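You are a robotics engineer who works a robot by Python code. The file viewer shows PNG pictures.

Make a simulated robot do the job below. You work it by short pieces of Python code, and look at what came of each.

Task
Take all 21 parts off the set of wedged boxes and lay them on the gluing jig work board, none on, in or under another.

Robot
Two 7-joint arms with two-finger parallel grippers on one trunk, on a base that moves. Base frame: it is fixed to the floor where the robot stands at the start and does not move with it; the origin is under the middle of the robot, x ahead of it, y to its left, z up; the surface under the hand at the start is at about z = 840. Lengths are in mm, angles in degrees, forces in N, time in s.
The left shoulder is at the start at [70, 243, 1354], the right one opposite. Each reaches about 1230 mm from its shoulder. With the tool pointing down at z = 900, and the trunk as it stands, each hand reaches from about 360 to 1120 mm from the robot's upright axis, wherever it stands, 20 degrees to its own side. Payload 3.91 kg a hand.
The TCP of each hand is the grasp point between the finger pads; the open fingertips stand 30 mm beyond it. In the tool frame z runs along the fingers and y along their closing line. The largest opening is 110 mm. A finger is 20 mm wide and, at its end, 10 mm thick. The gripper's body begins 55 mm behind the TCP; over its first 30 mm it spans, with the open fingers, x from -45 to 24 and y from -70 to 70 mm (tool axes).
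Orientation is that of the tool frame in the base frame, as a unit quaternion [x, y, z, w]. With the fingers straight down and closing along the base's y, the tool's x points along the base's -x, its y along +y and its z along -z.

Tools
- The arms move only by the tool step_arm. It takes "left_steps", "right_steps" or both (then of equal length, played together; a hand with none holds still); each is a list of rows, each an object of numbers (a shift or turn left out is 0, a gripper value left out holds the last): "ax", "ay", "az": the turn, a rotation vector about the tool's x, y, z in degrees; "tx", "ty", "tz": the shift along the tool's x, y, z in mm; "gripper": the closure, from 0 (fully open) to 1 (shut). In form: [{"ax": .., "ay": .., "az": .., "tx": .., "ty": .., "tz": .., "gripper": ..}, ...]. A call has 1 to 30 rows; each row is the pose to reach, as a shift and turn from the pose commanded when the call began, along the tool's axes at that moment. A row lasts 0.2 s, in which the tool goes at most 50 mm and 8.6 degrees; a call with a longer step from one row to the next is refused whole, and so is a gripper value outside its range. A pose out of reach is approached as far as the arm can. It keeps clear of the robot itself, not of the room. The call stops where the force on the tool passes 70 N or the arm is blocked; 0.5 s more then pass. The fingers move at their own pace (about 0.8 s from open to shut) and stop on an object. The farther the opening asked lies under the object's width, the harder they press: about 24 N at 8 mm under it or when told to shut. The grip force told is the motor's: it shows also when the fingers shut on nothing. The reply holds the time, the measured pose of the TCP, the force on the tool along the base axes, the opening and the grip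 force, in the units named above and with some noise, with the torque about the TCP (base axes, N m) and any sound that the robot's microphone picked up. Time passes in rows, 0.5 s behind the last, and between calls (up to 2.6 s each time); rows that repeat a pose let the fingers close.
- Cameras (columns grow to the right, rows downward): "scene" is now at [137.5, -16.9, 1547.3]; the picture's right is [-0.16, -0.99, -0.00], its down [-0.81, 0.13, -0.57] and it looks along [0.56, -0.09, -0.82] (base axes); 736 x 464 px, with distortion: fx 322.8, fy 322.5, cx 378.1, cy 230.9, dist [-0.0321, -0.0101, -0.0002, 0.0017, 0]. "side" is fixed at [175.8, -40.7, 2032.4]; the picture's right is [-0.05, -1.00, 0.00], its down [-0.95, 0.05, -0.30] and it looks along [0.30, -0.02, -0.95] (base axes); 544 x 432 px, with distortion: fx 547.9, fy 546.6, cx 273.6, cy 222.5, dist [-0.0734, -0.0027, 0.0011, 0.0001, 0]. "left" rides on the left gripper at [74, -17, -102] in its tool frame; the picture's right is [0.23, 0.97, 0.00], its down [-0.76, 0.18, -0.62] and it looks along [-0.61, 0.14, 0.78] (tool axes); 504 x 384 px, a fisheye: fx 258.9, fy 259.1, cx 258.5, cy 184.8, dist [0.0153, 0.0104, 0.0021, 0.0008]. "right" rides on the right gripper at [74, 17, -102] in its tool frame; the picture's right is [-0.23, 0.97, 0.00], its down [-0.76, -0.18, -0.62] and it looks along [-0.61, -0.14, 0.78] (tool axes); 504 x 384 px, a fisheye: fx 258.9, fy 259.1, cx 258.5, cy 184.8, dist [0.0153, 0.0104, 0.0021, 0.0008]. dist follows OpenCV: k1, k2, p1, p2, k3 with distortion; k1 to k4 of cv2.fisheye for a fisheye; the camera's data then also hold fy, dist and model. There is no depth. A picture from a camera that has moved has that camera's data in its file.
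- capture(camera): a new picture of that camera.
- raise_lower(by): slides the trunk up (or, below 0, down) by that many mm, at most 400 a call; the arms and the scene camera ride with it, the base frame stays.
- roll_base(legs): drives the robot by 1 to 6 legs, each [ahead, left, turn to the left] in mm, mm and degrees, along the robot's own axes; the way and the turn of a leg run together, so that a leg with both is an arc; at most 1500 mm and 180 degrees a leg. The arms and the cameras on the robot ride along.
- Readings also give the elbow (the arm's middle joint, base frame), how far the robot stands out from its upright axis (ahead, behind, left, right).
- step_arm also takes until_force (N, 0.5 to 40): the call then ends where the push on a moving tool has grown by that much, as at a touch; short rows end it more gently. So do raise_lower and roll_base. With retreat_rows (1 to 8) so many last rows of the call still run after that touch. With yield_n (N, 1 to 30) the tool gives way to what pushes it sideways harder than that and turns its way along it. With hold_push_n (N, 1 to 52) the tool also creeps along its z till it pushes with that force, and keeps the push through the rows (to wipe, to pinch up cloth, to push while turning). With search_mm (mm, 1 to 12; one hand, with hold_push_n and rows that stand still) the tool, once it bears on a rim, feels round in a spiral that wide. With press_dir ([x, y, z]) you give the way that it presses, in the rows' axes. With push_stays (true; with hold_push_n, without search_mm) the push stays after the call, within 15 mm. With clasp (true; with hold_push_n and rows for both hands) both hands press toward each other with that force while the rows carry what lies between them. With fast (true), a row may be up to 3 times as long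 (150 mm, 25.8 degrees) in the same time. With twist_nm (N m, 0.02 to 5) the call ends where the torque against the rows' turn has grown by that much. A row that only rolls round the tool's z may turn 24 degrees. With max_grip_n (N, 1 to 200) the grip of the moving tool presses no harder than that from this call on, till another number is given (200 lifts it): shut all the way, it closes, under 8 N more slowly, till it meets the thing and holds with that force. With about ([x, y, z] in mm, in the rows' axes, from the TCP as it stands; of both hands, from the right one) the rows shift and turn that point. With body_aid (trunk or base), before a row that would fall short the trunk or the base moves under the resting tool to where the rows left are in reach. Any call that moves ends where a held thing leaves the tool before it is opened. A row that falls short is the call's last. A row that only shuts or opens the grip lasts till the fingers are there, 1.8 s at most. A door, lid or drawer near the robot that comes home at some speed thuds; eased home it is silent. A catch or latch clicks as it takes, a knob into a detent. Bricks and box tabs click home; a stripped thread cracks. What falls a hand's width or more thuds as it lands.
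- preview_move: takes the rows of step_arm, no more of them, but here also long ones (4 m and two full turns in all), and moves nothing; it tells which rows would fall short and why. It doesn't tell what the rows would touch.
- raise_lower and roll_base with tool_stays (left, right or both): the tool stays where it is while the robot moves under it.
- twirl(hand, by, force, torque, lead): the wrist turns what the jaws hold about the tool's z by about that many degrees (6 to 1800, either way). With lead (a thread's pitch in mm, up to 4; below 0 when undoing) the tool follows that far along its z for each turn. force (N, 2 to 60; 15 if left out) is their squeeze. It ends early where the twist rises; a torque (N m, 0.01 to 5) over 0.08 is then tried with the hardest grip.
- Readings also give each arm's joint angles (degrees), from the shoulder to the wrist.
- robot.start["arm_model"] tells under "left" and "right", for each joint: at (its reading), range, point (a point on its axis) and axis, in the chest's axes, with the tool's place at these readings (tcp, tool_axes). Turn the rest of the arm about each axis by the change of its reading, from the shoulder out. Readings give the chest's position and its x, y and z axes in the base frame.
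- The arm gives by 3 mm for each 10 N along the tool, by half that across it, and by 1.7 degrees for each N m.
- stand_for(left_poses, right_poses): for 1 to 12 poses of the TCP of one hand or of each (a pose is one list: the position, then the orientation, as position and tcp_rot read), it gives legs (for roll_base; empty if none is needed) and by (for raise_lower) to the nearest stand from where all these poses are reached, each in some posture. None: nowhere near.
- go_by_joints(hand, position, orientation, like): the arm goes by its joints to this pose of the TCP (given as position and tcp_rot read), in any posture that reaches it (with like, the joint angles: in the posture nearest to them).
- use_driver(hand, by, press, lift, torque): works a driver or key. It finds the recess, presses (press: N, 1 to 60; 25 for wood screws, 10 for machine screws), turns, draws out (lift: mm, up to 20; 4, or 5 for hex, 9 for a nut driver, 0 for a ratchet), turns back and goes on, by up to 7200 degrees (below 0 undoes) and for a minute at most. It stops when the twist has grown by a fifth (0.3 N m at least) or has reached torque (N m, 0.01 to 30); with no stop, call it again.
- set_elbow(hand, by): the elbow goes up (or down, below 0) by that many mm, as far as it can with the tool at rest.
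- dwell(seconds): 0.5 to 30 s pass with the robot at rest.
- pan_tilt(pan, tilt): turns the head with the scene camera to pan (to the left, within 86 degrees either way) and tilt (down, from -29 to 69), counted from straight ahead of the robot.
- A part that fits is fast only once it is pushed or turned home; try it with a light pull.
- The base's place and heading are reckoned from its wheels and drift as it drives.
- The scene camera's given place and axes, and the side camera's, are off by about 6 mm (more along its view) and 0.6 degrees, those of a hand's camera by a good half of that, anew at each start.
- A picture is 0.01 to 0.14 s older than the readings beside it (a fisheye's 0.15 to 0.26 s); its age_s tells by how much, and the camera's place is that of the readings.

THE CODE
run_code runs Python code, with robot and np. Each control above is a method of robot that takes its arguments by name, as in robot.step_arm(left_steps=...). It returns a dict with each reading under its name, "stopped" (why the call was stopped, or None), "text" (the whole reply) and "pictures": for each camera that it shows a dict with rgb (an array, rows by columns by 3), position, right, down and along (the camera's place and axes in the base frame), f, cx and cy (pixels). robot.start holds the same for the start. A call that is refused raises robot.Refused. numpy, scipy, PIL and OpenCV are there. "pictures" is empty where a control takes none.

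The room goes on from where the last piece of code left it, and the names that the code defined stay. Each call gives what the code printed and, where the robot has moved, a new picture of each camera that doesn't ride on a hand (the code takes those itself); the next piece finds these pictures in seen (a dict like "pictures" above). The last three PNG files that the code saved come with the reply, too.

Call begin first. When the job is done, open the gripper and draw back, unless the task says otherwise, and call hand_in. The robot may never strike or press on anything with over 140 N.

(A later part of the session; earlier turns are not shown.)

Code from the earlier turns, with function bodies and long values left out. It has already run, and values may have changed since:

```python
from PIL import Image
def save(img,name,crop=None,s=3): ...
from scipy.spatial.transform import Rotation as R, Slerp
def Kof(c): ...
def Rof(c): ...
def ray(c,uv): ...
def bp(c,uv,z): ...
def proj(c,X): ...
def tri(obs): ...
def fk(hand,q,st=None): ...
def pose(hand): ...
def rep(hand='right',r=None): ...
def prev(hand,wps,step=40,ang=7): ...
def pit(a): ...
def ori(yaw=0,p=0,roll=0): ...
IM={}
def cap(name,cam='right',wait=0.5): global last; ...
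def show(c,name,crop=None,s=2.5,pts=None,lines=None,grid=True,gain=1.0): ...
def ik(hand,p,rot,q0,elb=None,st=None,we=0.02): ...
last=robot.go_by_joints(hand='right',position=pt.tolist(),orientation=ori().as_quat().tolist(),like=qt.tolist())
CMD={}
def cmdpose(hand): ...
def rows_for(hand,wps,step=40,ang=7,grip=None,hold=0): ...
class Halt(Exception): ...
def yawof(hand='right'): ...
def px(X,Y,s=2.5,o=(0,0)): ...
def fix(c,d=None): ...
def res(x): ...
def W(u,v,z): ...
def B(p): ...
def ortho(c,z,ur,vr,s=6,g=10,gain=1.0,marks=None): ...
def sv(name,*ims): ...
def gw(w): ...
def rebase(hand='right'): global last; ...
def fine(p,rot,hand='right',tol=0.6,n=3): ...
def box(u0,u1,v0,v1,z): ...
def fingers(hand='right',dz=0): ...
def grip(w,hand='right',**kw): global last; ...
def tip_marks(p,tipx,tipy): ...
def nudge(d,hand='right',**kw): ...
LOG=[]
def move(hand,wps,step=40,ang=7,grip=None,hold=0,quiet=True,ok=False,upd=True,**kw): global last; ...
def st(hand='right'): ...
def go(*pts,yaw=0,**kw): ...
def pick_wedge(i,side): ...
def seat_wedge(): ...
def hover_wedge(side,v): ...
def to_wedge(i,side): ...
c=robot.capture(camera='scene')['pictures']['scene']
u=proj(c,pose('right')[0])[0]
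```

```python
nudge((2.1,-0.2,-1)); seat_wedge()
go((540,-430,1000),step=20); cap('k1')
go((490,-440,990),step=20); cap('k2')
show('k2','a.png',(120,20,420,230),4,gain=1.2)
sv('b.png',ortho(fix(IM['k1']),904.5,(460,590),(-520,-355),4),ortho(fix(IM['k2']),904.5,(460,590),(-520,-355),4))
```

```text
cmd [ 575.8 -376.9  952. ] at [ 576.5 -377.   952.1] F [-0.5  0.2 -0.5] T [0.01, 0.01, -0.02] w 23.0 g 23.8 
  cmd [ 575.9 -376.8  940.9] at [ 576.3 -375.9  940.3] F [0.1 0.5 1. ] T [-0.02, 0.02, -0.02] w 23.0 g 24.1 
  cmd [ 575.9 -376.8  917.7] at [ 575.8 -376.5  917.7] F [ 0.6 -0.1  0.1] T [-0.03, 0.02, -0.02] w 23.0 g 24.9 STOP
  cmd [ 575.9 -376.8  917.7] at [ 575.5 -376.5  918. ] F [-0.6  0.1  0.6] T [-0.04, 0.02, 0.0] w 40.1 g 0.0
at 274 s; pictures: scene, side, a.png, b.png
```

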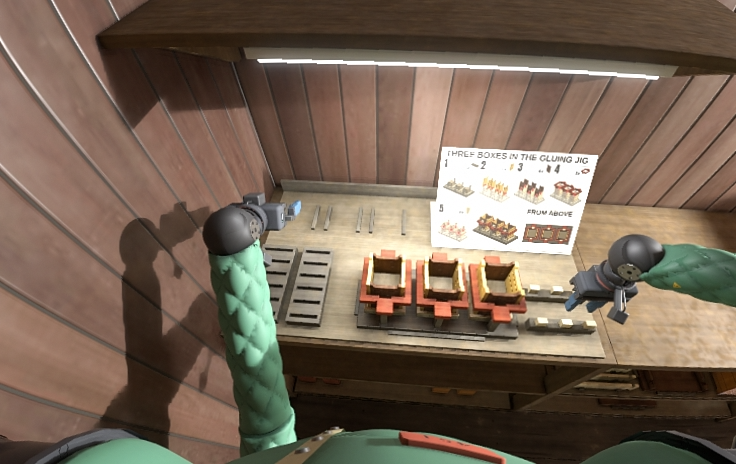

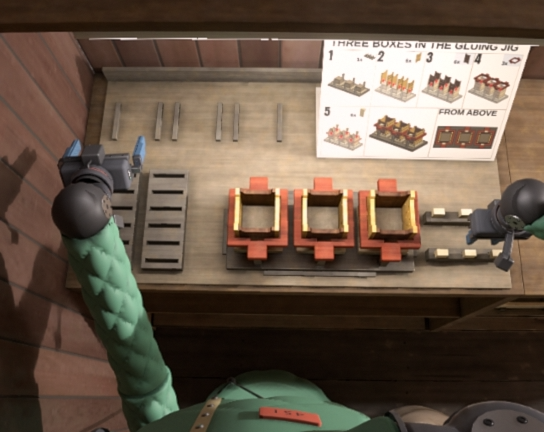

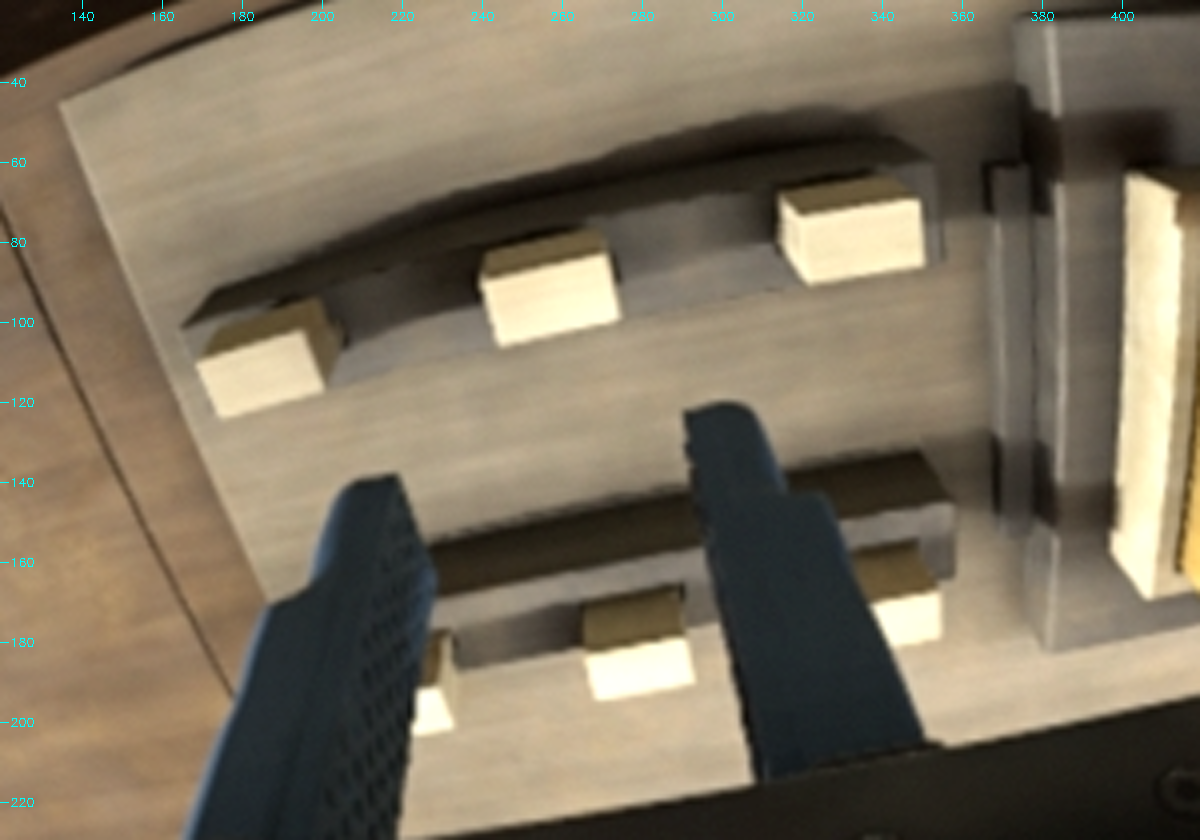

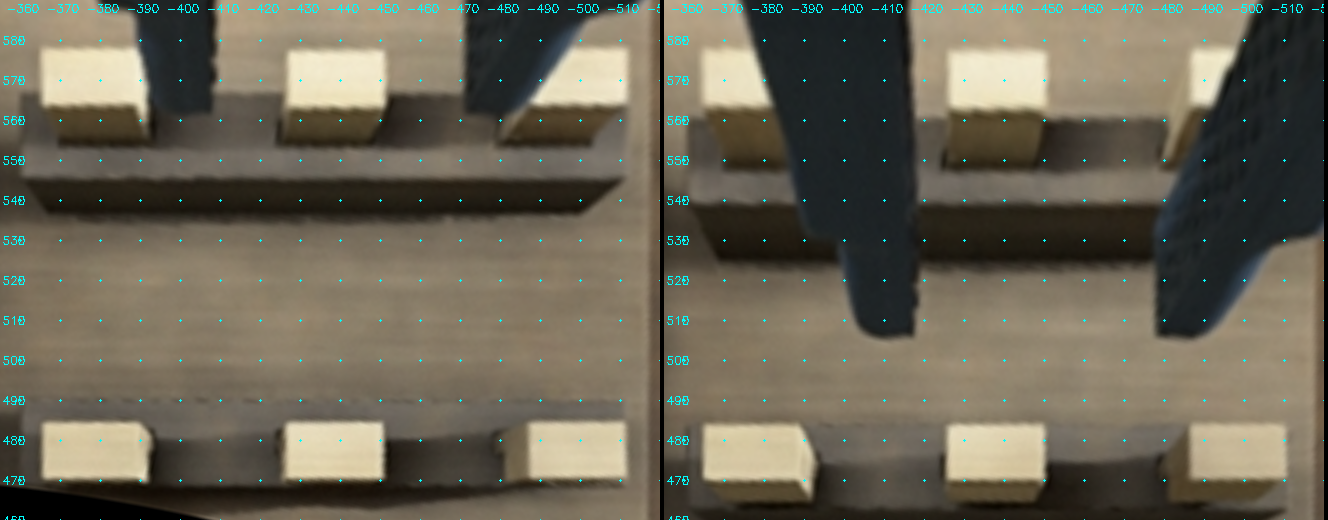

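```python
CMD.pop('left',None)
move('left',[((500,250,1070),pit(45))],step=25,quiet=False); print(last['left_joint angles'])
move('left',[((370,255,960),pit(30))],step=25,quiet=False); print(last['left_joint angles'])
move('left',[((280,260,880),pit(5)),((270,260,820),pit(0))],step=25,quiet=False); print(last['left_joint angles'],last['stands out'])
```

```text
l p [ 498.7  248.9 1069.2] F [ 0.5 -0.3  0.3] T [0.01, -0.02, 0.0] w 109.9 g 0.1 elb [-74. 244. 949.] stop: None
[-19.2, 0.1, 1.8, 143.9, 2.2, -79.3, -0.9]
l p [369.3 256.1 958.3] F [ 0.3 -0.3  0.5] T [0.01, 0.01, 0.0] w 109.9 g 0.1 elb [-214.  252. 1014.] stop: None
[-35.9, 0.8, 2.5, 142.8, 3.0, -76.5, -1.0]
l p [271.  261.1 821.6] F [ 0.5 -0.7 -0.4] T [0.07, 0.02, -0.04] w 109.9 g 0.0 elb [-231.  252. 1023.] stop: None
[-37.8, 1.0, 2.4, 130.4, 2.5, -92.7, -1.0] [523.0, 307.0, 331.0, 867.0]
at 280 s; pictures: scene, side
```

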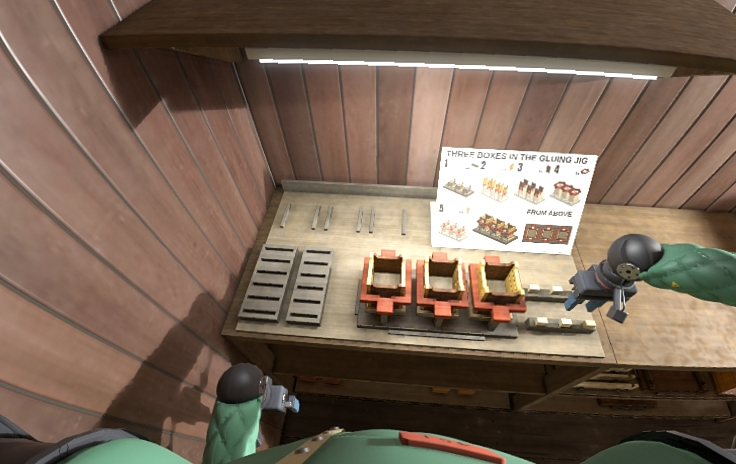

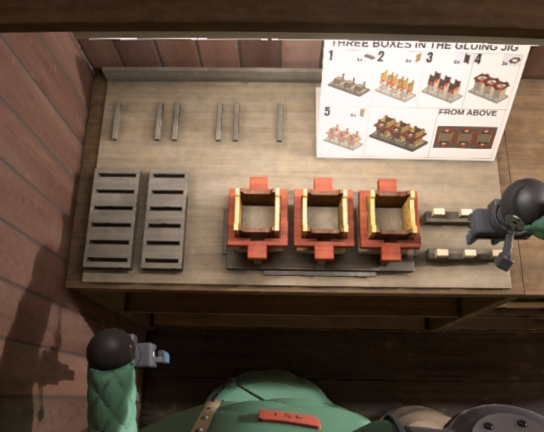

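```python
S2=seen['side']; C3=seen['scene']; IM['S2']=S2; IM['C3']=C3
Image.fromarray(ortho(S2,853,(380,1000),(-620,520),1.2,g=50)).save('a.png')
print('card top L',B(tri([(S2,(325,38)),(C3,(442,147))])[0]),'card top R',B(tri([(S2,(531,43)),(C3,(599,155))])[0]))
print('wall',B(bp(S2,(66,288),840)),B(bp(S2,(96,75),840)),B(bp(C3,(221,334),840)))
print('holder check',B(bp(S2,(440,254),904)))
```

```text
card top L [ 838.2 -114.8 1135.9] card top R [ 842.8 -526.4 1132.4]
wall [392.2 437.4 840. ] [937.8 434.7 840. ] [402.6 443.5 840. ]
holder check [ 468.2 -378.4  904. ]
at 280 s; pictures: a.png
```

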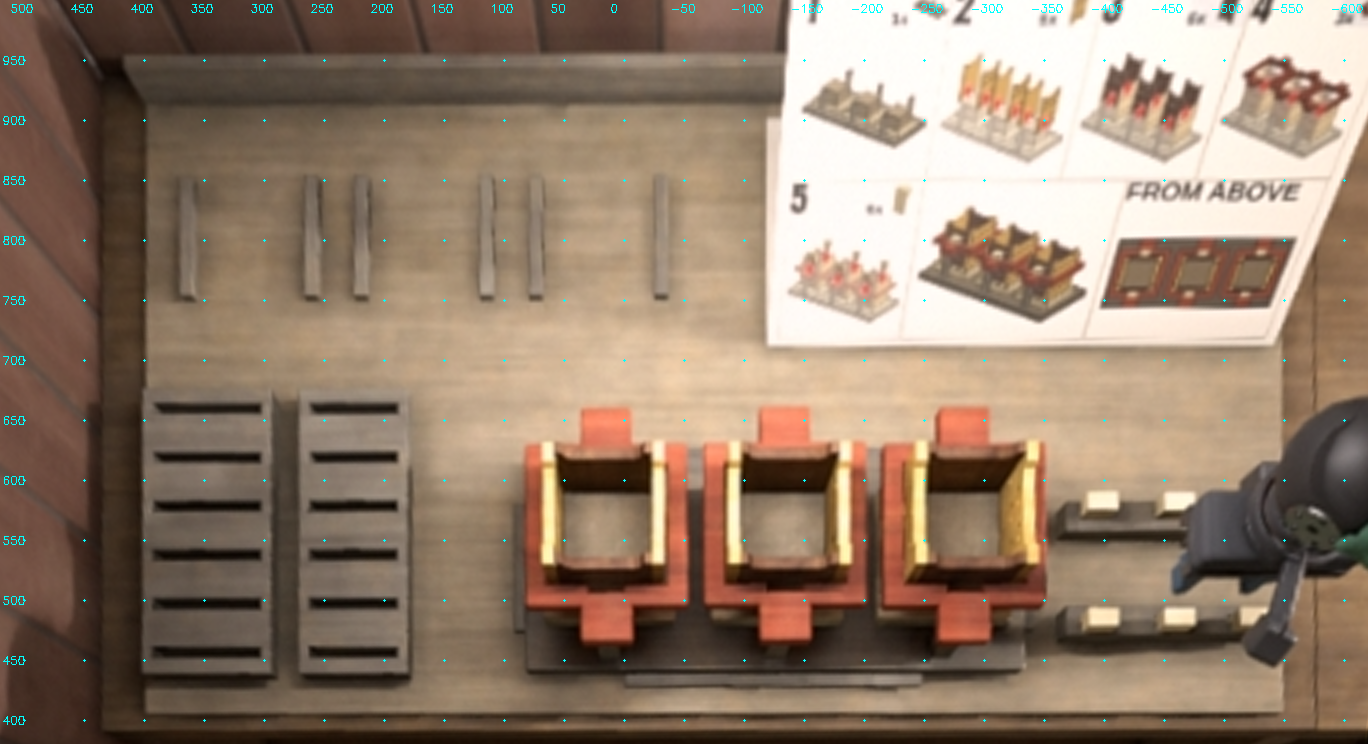

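```python
def js(): print('   q',last['right_joint angles'],'elb',np.round(last['right_elbow']))
go((500,-440,1085),step=20); go((520,-100,1090),step=25,grip=0.0); js()
go((520,120,1085),step=25); js()
go((520,250,1060),step=25); js(); cap('r1')
go((540,290,990),step=20); js(); cap('r2')
go((640,260,990),step=20); js(); cap('r3')
go((760,240,990),step=20); js(); cap('r4')
show('r2','a.png'); show('r3','b.png'); show('r4','c.png')
```

```text
q [54.8, 48.1, -77.0, 132.4, -116.7, 95.0, -95.4] elb [ 391. -620. 1254.]
   q [59.6, 22.3, -83.2, 119.2, -117.3, 98.8, -82.8] elb [ 515. -413. 1217.]
   q [59.6, 8.6, -85.4, 106.2, -119.3, 97.8, -81.5] elb [ 536. -286. 1204.]
   q [57.3, 4.8, -88.1, 96.4, -122.7, 92.5, -85.5] elb [ 527. -251. 1182.]
   q [60.1, 7.4, -85.9, 89.3, -119.7, 89.5, -94.9] elb [ 539. -274. 1210.]
   q [63.4, 6.4, -83.9, 75.5, -116.4, 86.1, -107.3] elb [ 554. -268. 1237.]
at 297 s; pictures: scene, side, a.png, b.png, c.png
```

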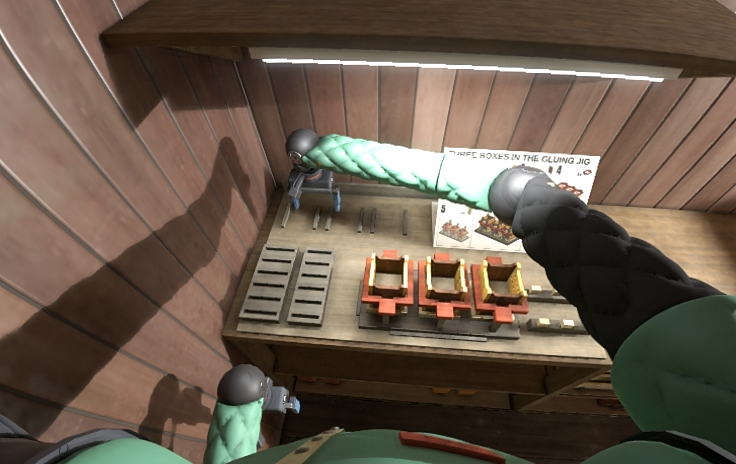

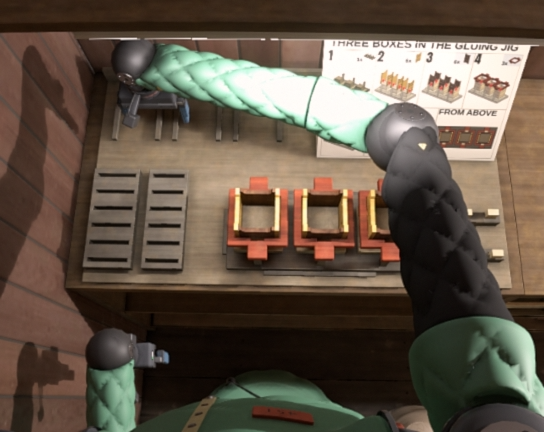

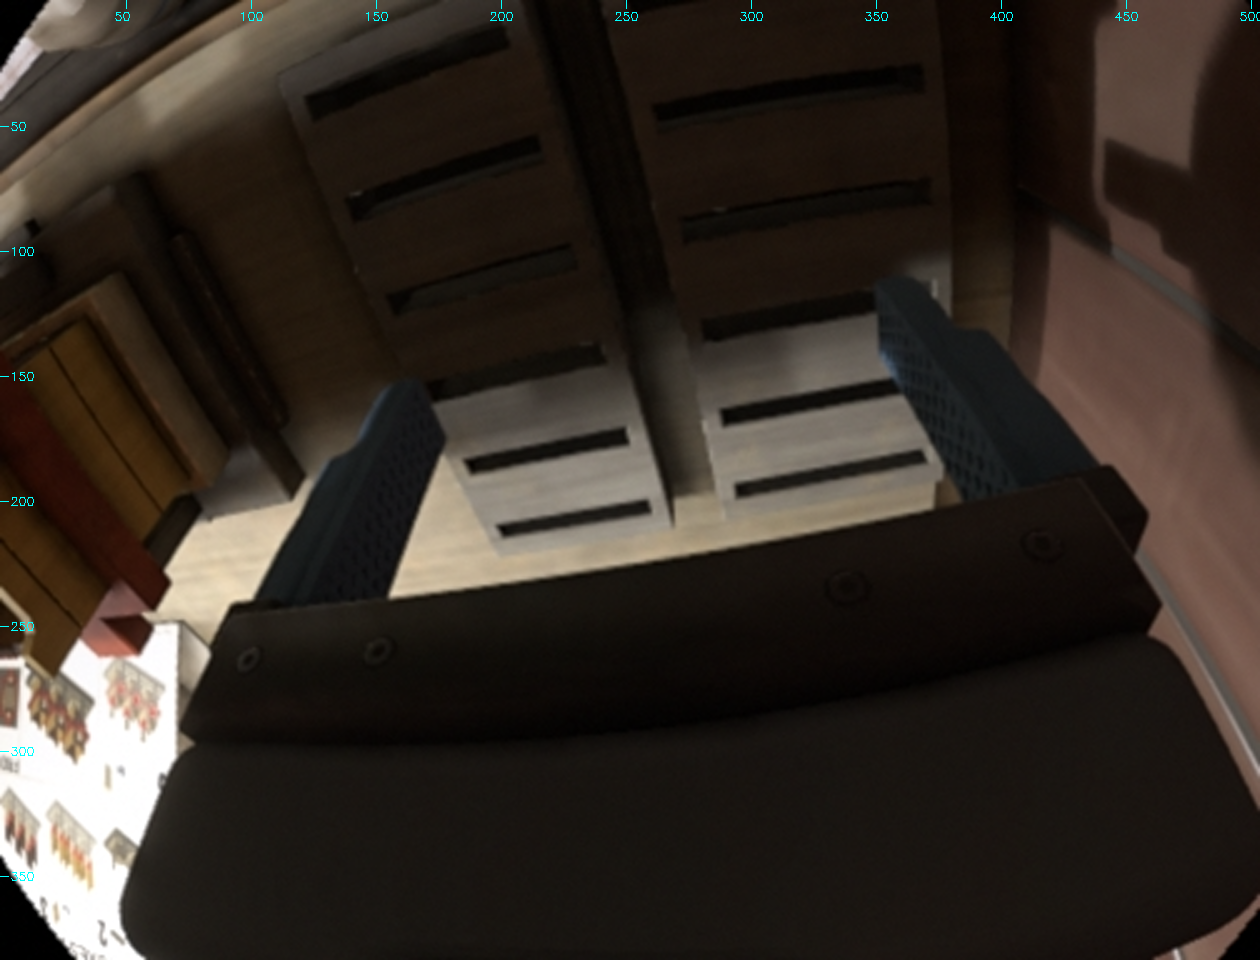

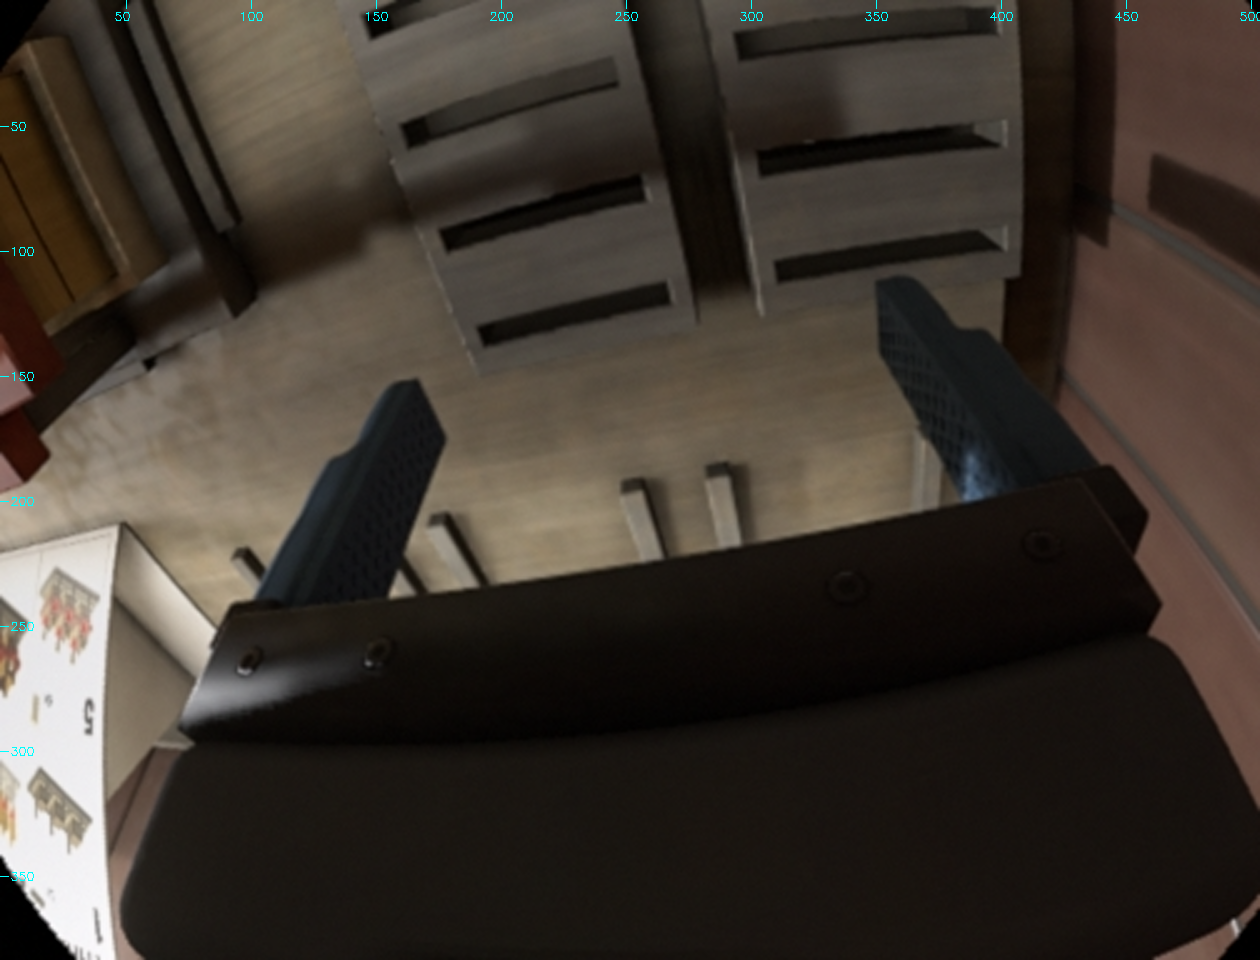

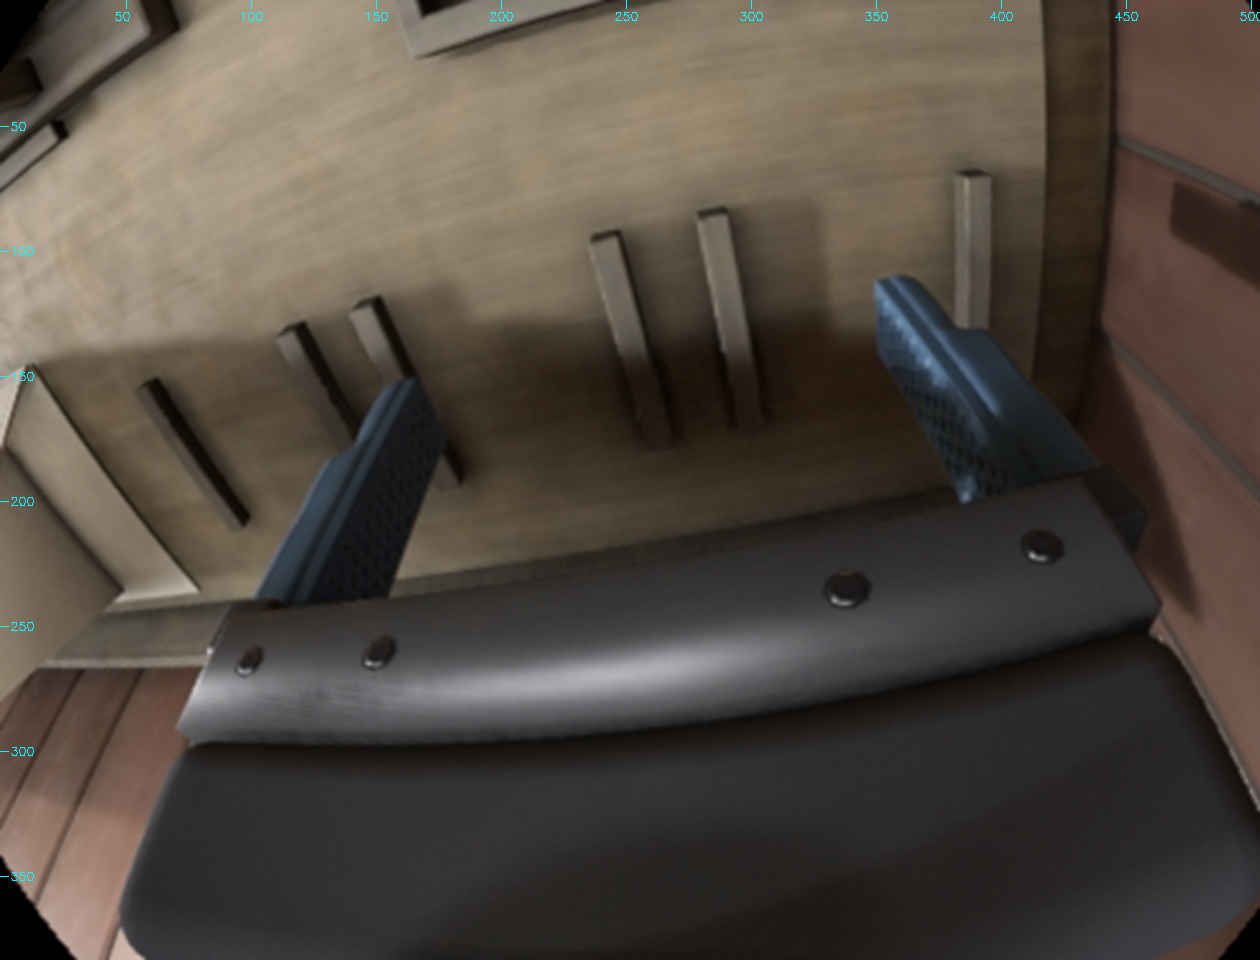

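```python
def T(n,o):
    X,e=tri([(fix(IM[v]),px(*u)) for v,u in o.items()]); print(n,B(X),np.abs(e).max()); return B(X)
T('rail4 near top',{'r3':(633,491),'r4':(605,240),'w3':None} if 0 else {'r3':(633,491),'r4':(605,240),'w4':(1184,369)})
T('rail5',{'r3':(718,476),'r4':(711,217),'w4':(1221,362),'w3':(1082,398)} if 0 else {'r3':(718,476),'r4':(711,217),'w4':(1221,362)})
T('rail3',{'r3':(438,526),'r4':(364,310),'w3':(893,433)})
T('rail1',{'r4':(146,389),'w3':(678,473),'w4':(881,424)})
T('rail6',{'r4':(972,177),'w3':(1190,376)})
T('D6 left end',{'r2':(650,507),'r3':(670,292),'w3':(1118,274)})
T('D6 right end',{'r2':(499,531),'r3':(481,337),'w3':(1016,286)})
T('D5 left end',{'r2':(628,435),'r3':(644,187),'w3':(1123,209)})
T('D5 right end',{'r2':(468,467),'r3':(444,241),'w3':(1018,218)})
T('Y6 right end',{'r2':(736,490),'r3':(776,271),'w3':(1167,266)})
T('Y5 right end',{'r2':(722,417),'r3':(759,163),'w3':(1174,204)})
sv('a.png',*[ortho(fix(IM[k]),884,(430,680),(160,400),2.6,g=20,gain=g_) for k,g_ in (('r1',1.5),('r3',1.5))])
sv('b.png',ortho(fix(IM['r4']),863,(730,940),(-130,440),2.2,g=20,gain=1.3))
```

```text
rail4 near top [760.4 222.9 860.9] 1.6
rail5 [760.7 263.6 860.4] 1.7
rail3 [759.4 118.9 861.6] 0.5
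rail1 [759.4 -26.3 861.3] 0.9
rail6 [758.8 366.7 861.7] 0.2
D6 left end [657.1 263.1 880.9] 1.0
D6 right end [656.8 190.5 880.5] 0.4
D5 left end [617.5 263.  879.3] 0.6
D5 right end [617.2 190.8 879.7] 0.8
Y6 right end [655.9 301.9 881.5] 1.0
Y5 right end [616.7 302.  880.3] 0.9
at 297 s; pictures: a.png, b.png
```

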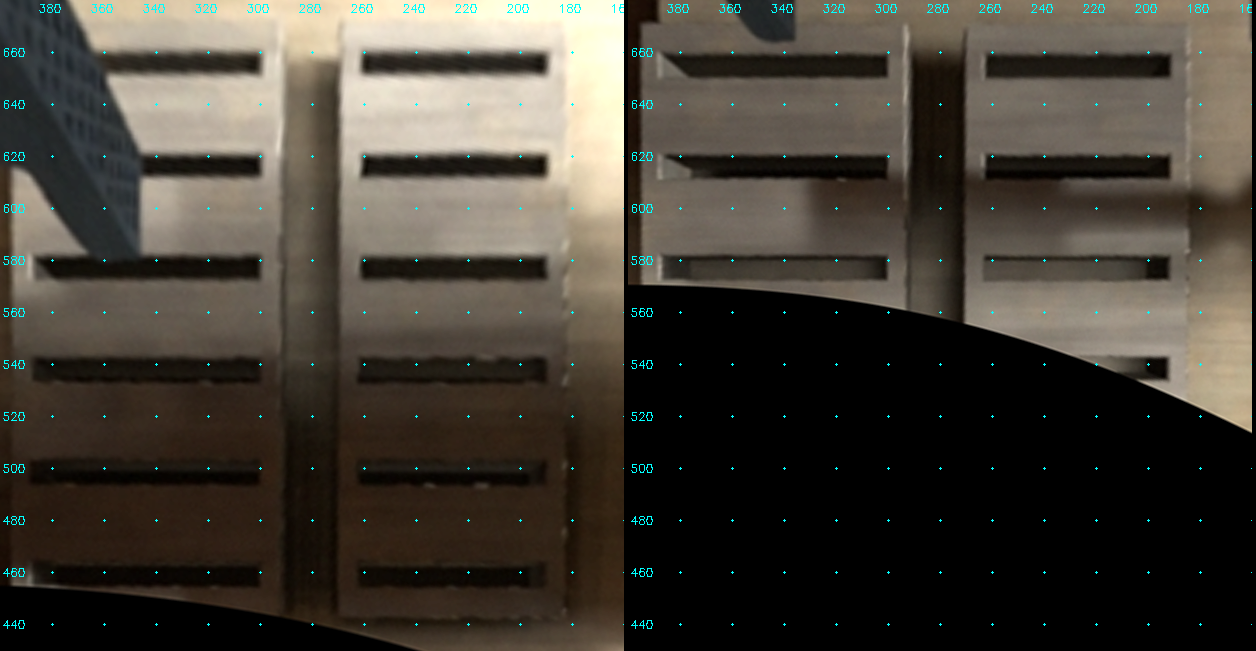

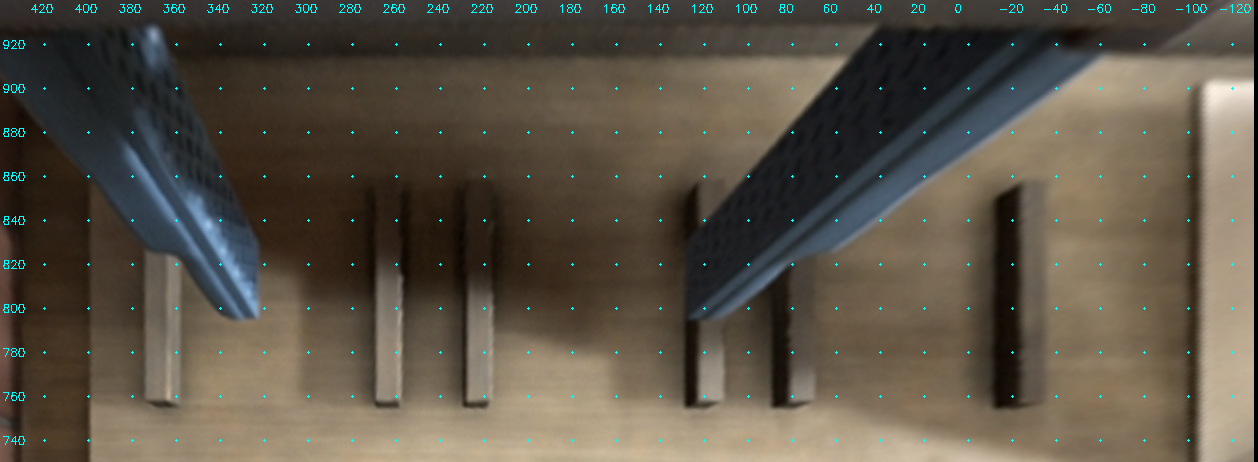

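```python
def zon(c,uv,u,v):
    d=ray(c,uv)[0]; q=W(u,v,0)[:2]-c['position'][:2]; t=(q@d[:2])/(d[:2]@d[:2]); return B(c['position']+t*d)
c=fix(IM['h1']); print(zon(c,px(1167,222),471.3,-313),zon(c,px(1124,200),471.3,-313))
c=fix(IM['g2']); print('tab',zon(c,px(265,320,4,(150,20)),444,-271),zon(c,px(272,283,4,(150,20)),444,-271))
go((640,200,1080),step=25); go((459,17.3,1075),step=25,grip=gw(56)); js()
go((459,17.3,1040),step=10); st()
c=fix(cap('f1')); show(c,'a.png',(130,20,420,230),4,lines=box(444,471.3,-1.2,35.8,969)+fingers(dz=41),gain=1.3)
sv('b.png',ortho(c,969,(430,520),(-55,90),7))
```

```text
[ 470.5 -312.6  972.6] [ 470.9 -312.8  955.3]
tab [ 444.1 -270.9  967.6] [ 443.3 -271.9  951.9]
   q [57.4, 33.9, -85.6, 132.1, -119.8, 97.3, -80.7] elb [ 467. -513. 1222.]
  cmd [ 459.2   17.  1039.9] at [ 460.1   16.1 1039.7] F [ 0.  -0.4  0.3] T [-0.01, 0.02, -0.02] w 55.8 g 0.0
at 304 s; pictures: scene, side, a.png, b.png
```

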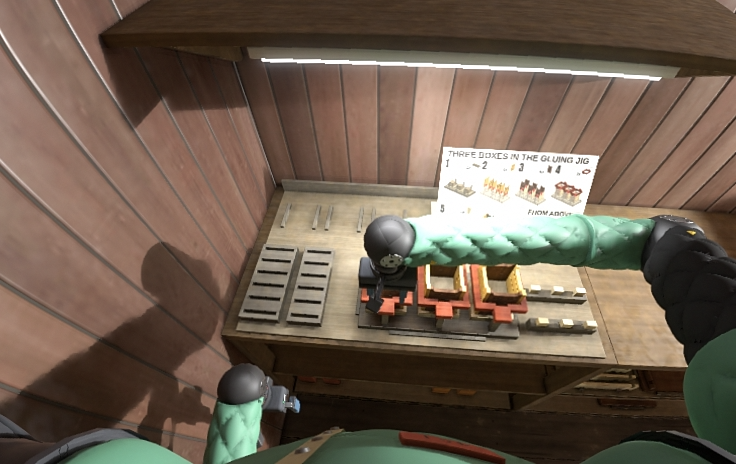

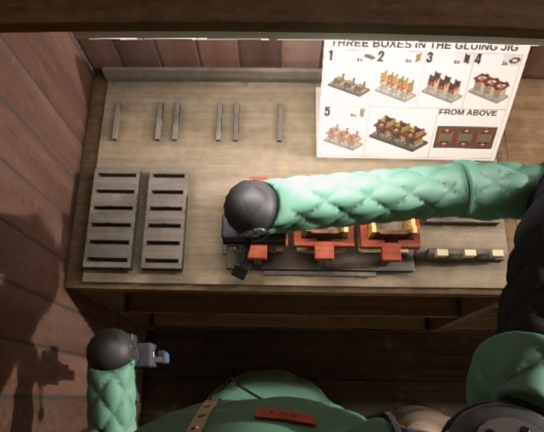

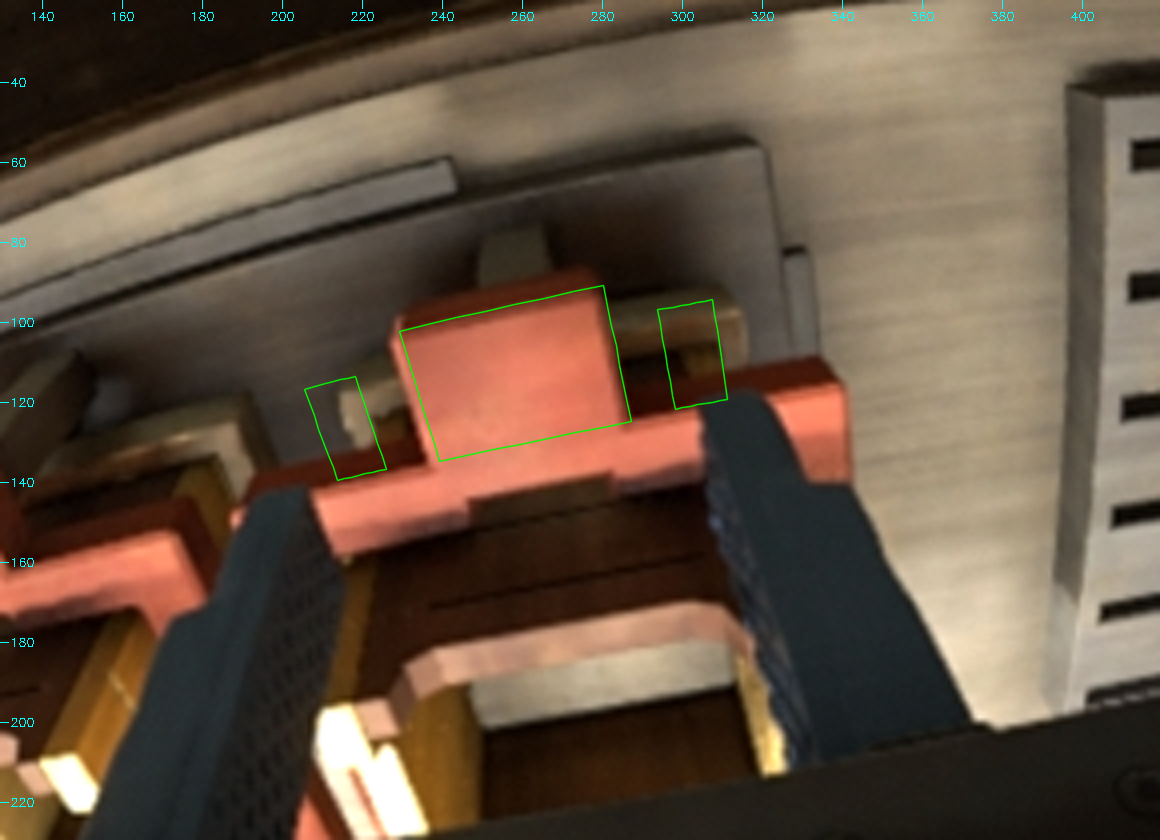

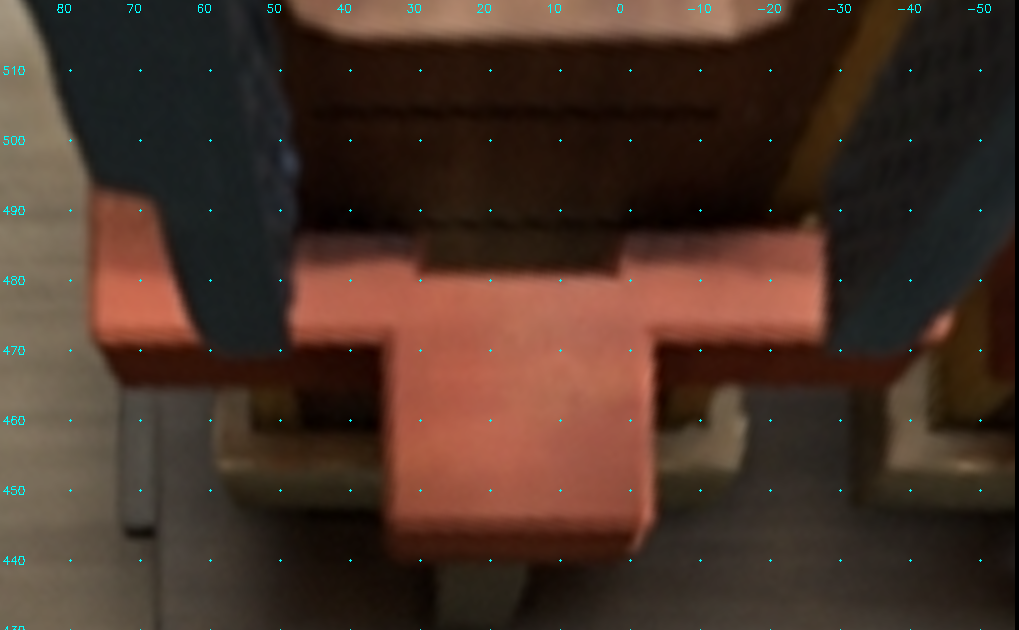

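```python
MS=[]
def cap(name,cam='right',wait=0.5):
    global last
    if wait: last=robot.dwell(seconds=wait)
    c=robot.capture(camera=cam)['pictures'][cam]; IM[name]=c
    if cam=='right':
        pp,rq=pose('right'); MS.append((rq.inv().apply(c['position']-pp),rq.inv()*R.from_matrix(Rof(c))))
        c['cmd']=cmdpose('right')
    return c
MR0=R.from_matrix(Rof(dict(right=[-0.228,0.9737,0],down=[-0.761,-0.178,-0.6237],along=[-0.6075,-0.142,0.7815])))
MP0=np.array([74.1,16.8,-101.8])
def fc(name):
    c=dict(IM[name]); p,r_=c['cmd']; c['position']=p+r_.apply(MP0); c['right'],c['down'],c['along']=(r_*MR0).as_matrix().T
    return fix(c)
print(np.array(LOG).std(0).round(2).tolist())
go((459,16.8,980.5),step=5,until_force=4); st()
grip(0); cap('f2')
go((459,16.8,990),step=1,until_force=6,ok=True); st()
if not last['stopped']:
    go((459,16.8,1002),step=1.5,until_force=5,ok=True); st()
cap('f3')
show('f2','a.png',(100,40,450,250),3.2,gain=1.3); show('f3','b.png',(100,40,450,250),3.2,gain=1.3)
```

```text
[0.92, 0.98, 1.07, 0.13, 0.14, 0.16]
  cmd [458.9  16.7 980.3] at [458.7  16.4 979.7] F [ 0.3 -0.4 -0.4] T [0.01, 0.04, 0.01] w 55.8 g 0.1 
  cmd [458.9  16.7 980.3] at [458.8  16.3 979.9] F [0.2 0.  0.8] T [0.0, -0.05, -0.02] w 37.4 g 24.4 
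  cmd [458.9  16.7 990.1] at [458.5  16.1 990.3] F [ 0.4 -0.4 -0.5] T [0.01, 0.07, 0.0] w 37.4 g 24.5 
  cmd [ 458.9   16.9 1001.8] at [ 458.5   17.4 1000.6] F [-0.3 -0.1 -1.4] T [-0.01, 0.05, 0.03] w 37.4 g 23.8
at 313 s; pictures: scene, side, a.png, b.png
```

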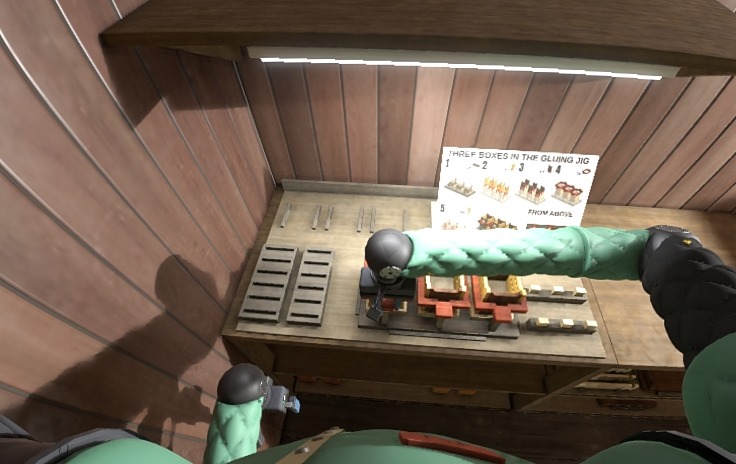

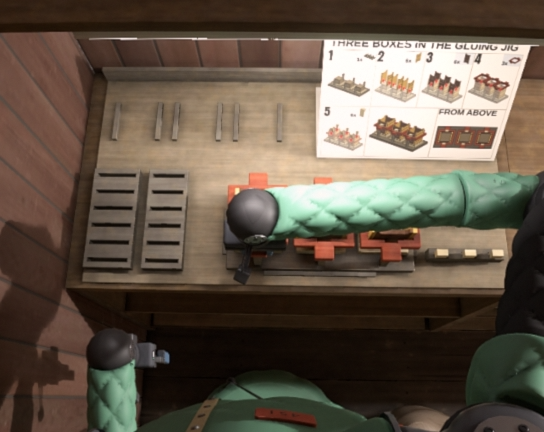

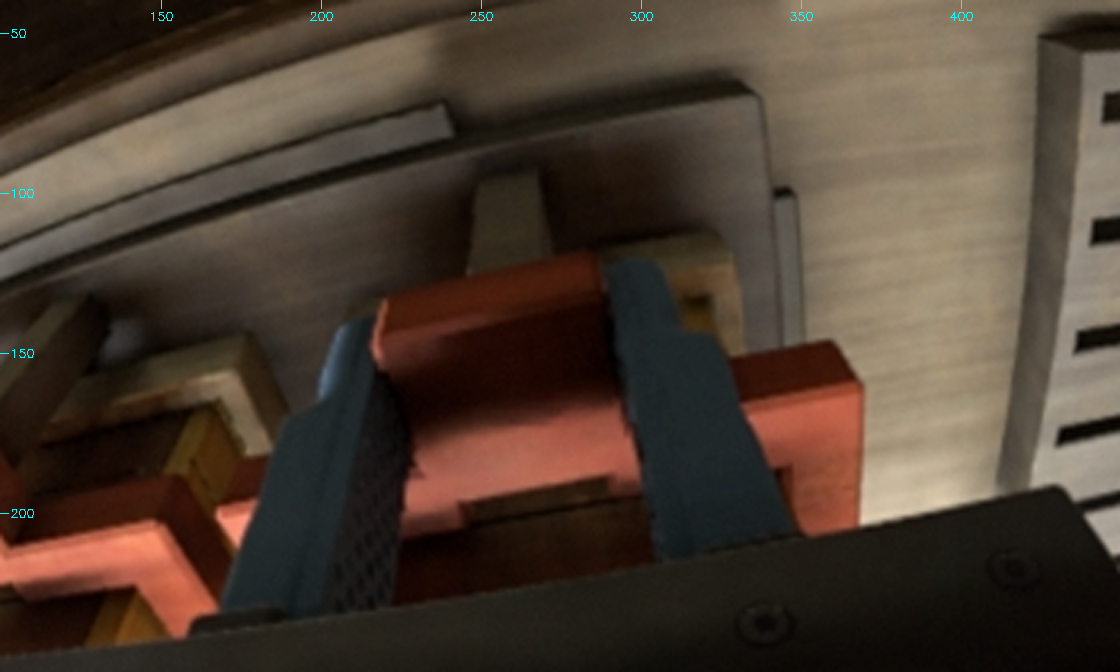

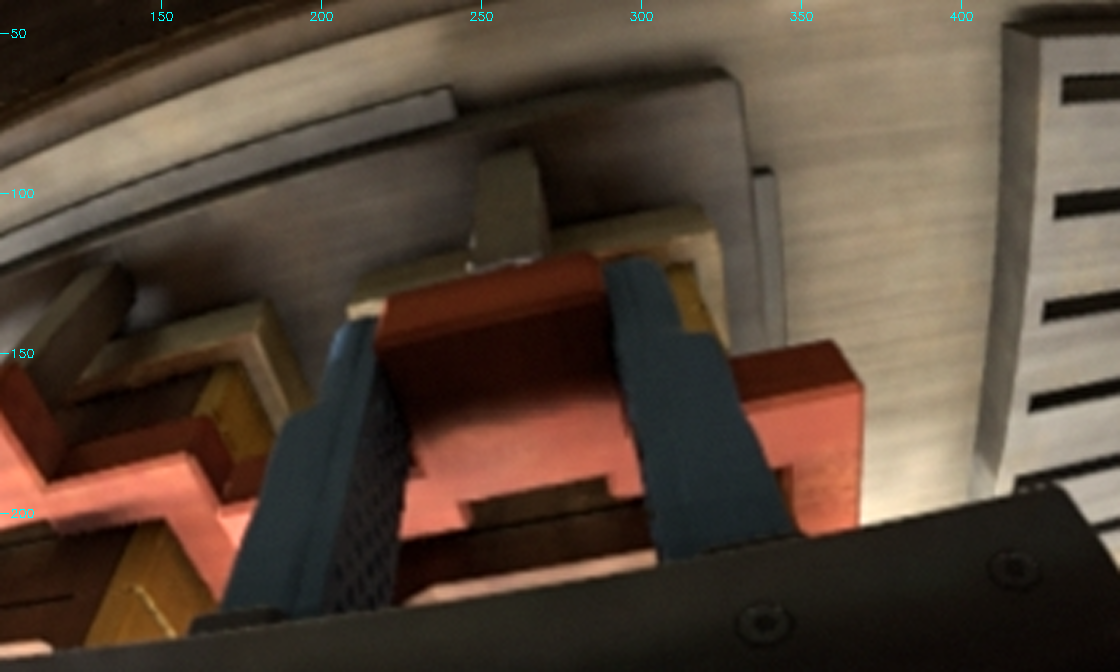

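```python
go((459,16.8,1050),step=2,until_force=5); st()
go((459,16.8,1085),step=8); st(); cap('f4')
go((736.4,312,1085),step=20); js()
go((736.4,312,925),step=15); js(); st()
c=fc('f4'); show(c,'a.png',(100,20,450,250),3.2,gain=1.3)
cap('f5'); show(fc('f5'),'b.png',(100,20,480,250),3.2,gain=1.3)
```

```text
cmd [ 459.1   16.8 1050. ] at [ 459.5   16.7 1050.2] F [-0.2 -0.3 -0.5] T [-0.0, 0.04, 0.01] w 37.4 g 23.7 
  cmd [ 459.2   16.7 1085. ] at [ 460.    16.1 1084.9] F [-0.4 -0.9 -0.5] T [-0.02, 0.05, -0.02] w 37.4 g 23.9 
   q [67.5, 0.7, -80.9, 76.4, -114.3, 92.5, -102.7] elb [ 571. -212. 1272.]
   q [60.4, -1.8, -86.6, 65.3, -119.1, 81.4, -107.4] elb [ 540. -187. 1209.]
  cmd [736.6 312.1 924.8] at [737.3 312.3 924.1] F [ 0.8 -0.2 -1.3] T [0.0, 0.08, 0.02] w 37.4 g 23.9
at 329 s; pictures: scene, side, a.png, b.png
```

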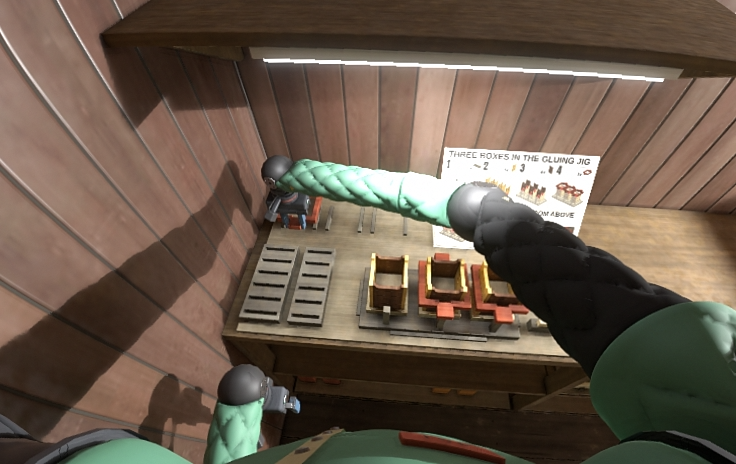

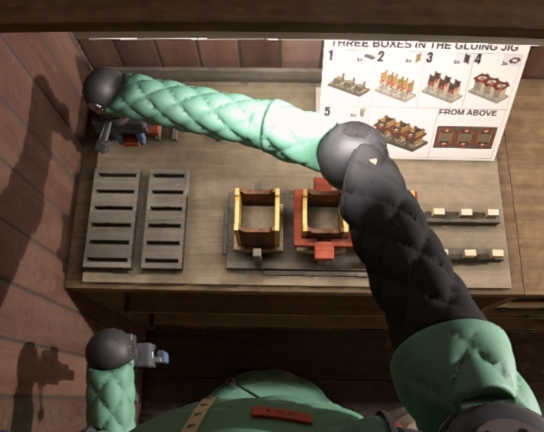

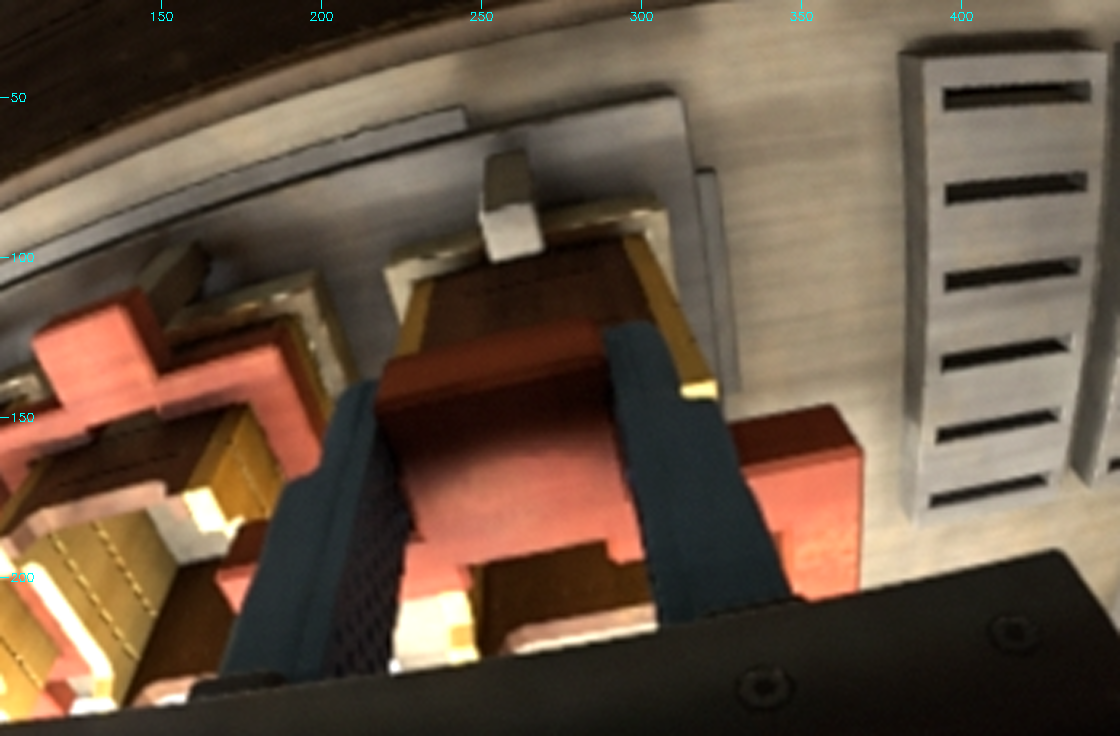

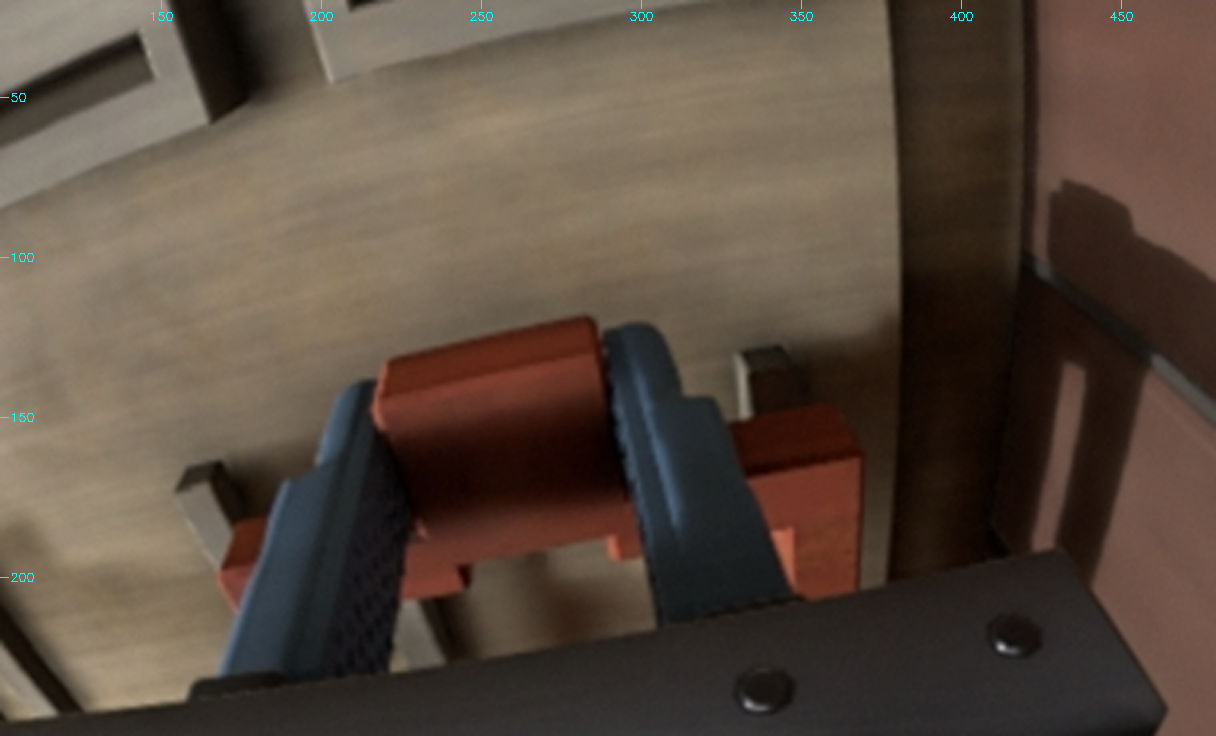

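```python
def put_frame(v):
    go((736.4,v,900),step=6,until_force=4)
    go((736.4,v,884),step=1.5,until_force=3,ok=True); st()
    assert last['stopped'] and pose('right')[0][2]<893
    grip(56)
    go((735,v,960),step=10); js()
put_frame(314)
go((770,280,1000),step=15); cap('f6'); show(fc('f6'),'a.png',None,2.2,gain=1.3)
sv('b.png',ortho(fc('f6'),878,(700,920),(150,420),3,g=20,gain=1.3))
```

```text
cmd [736.3 314.  892.4] at [737.4 313.2 892.4] F [ 0.4 -0.3 -0.8] T [0.06, 0.03, -0.03] w 37.4 g 23.9 STOP
  cmd [736.3 314.  892.4] at [737.5 313.2 892.5] F [ 0.9 -0.   0.1] T [-0.02, 0.01, -0.01] w 56.2 g 0.2 
   q [62.0, -1.1, -85.7, 68.4, -118.0, 83.8, -106.0] elb [ 547. -196. 1222.]
at 337 s; pictures: scene, side, a.png, b.png
```

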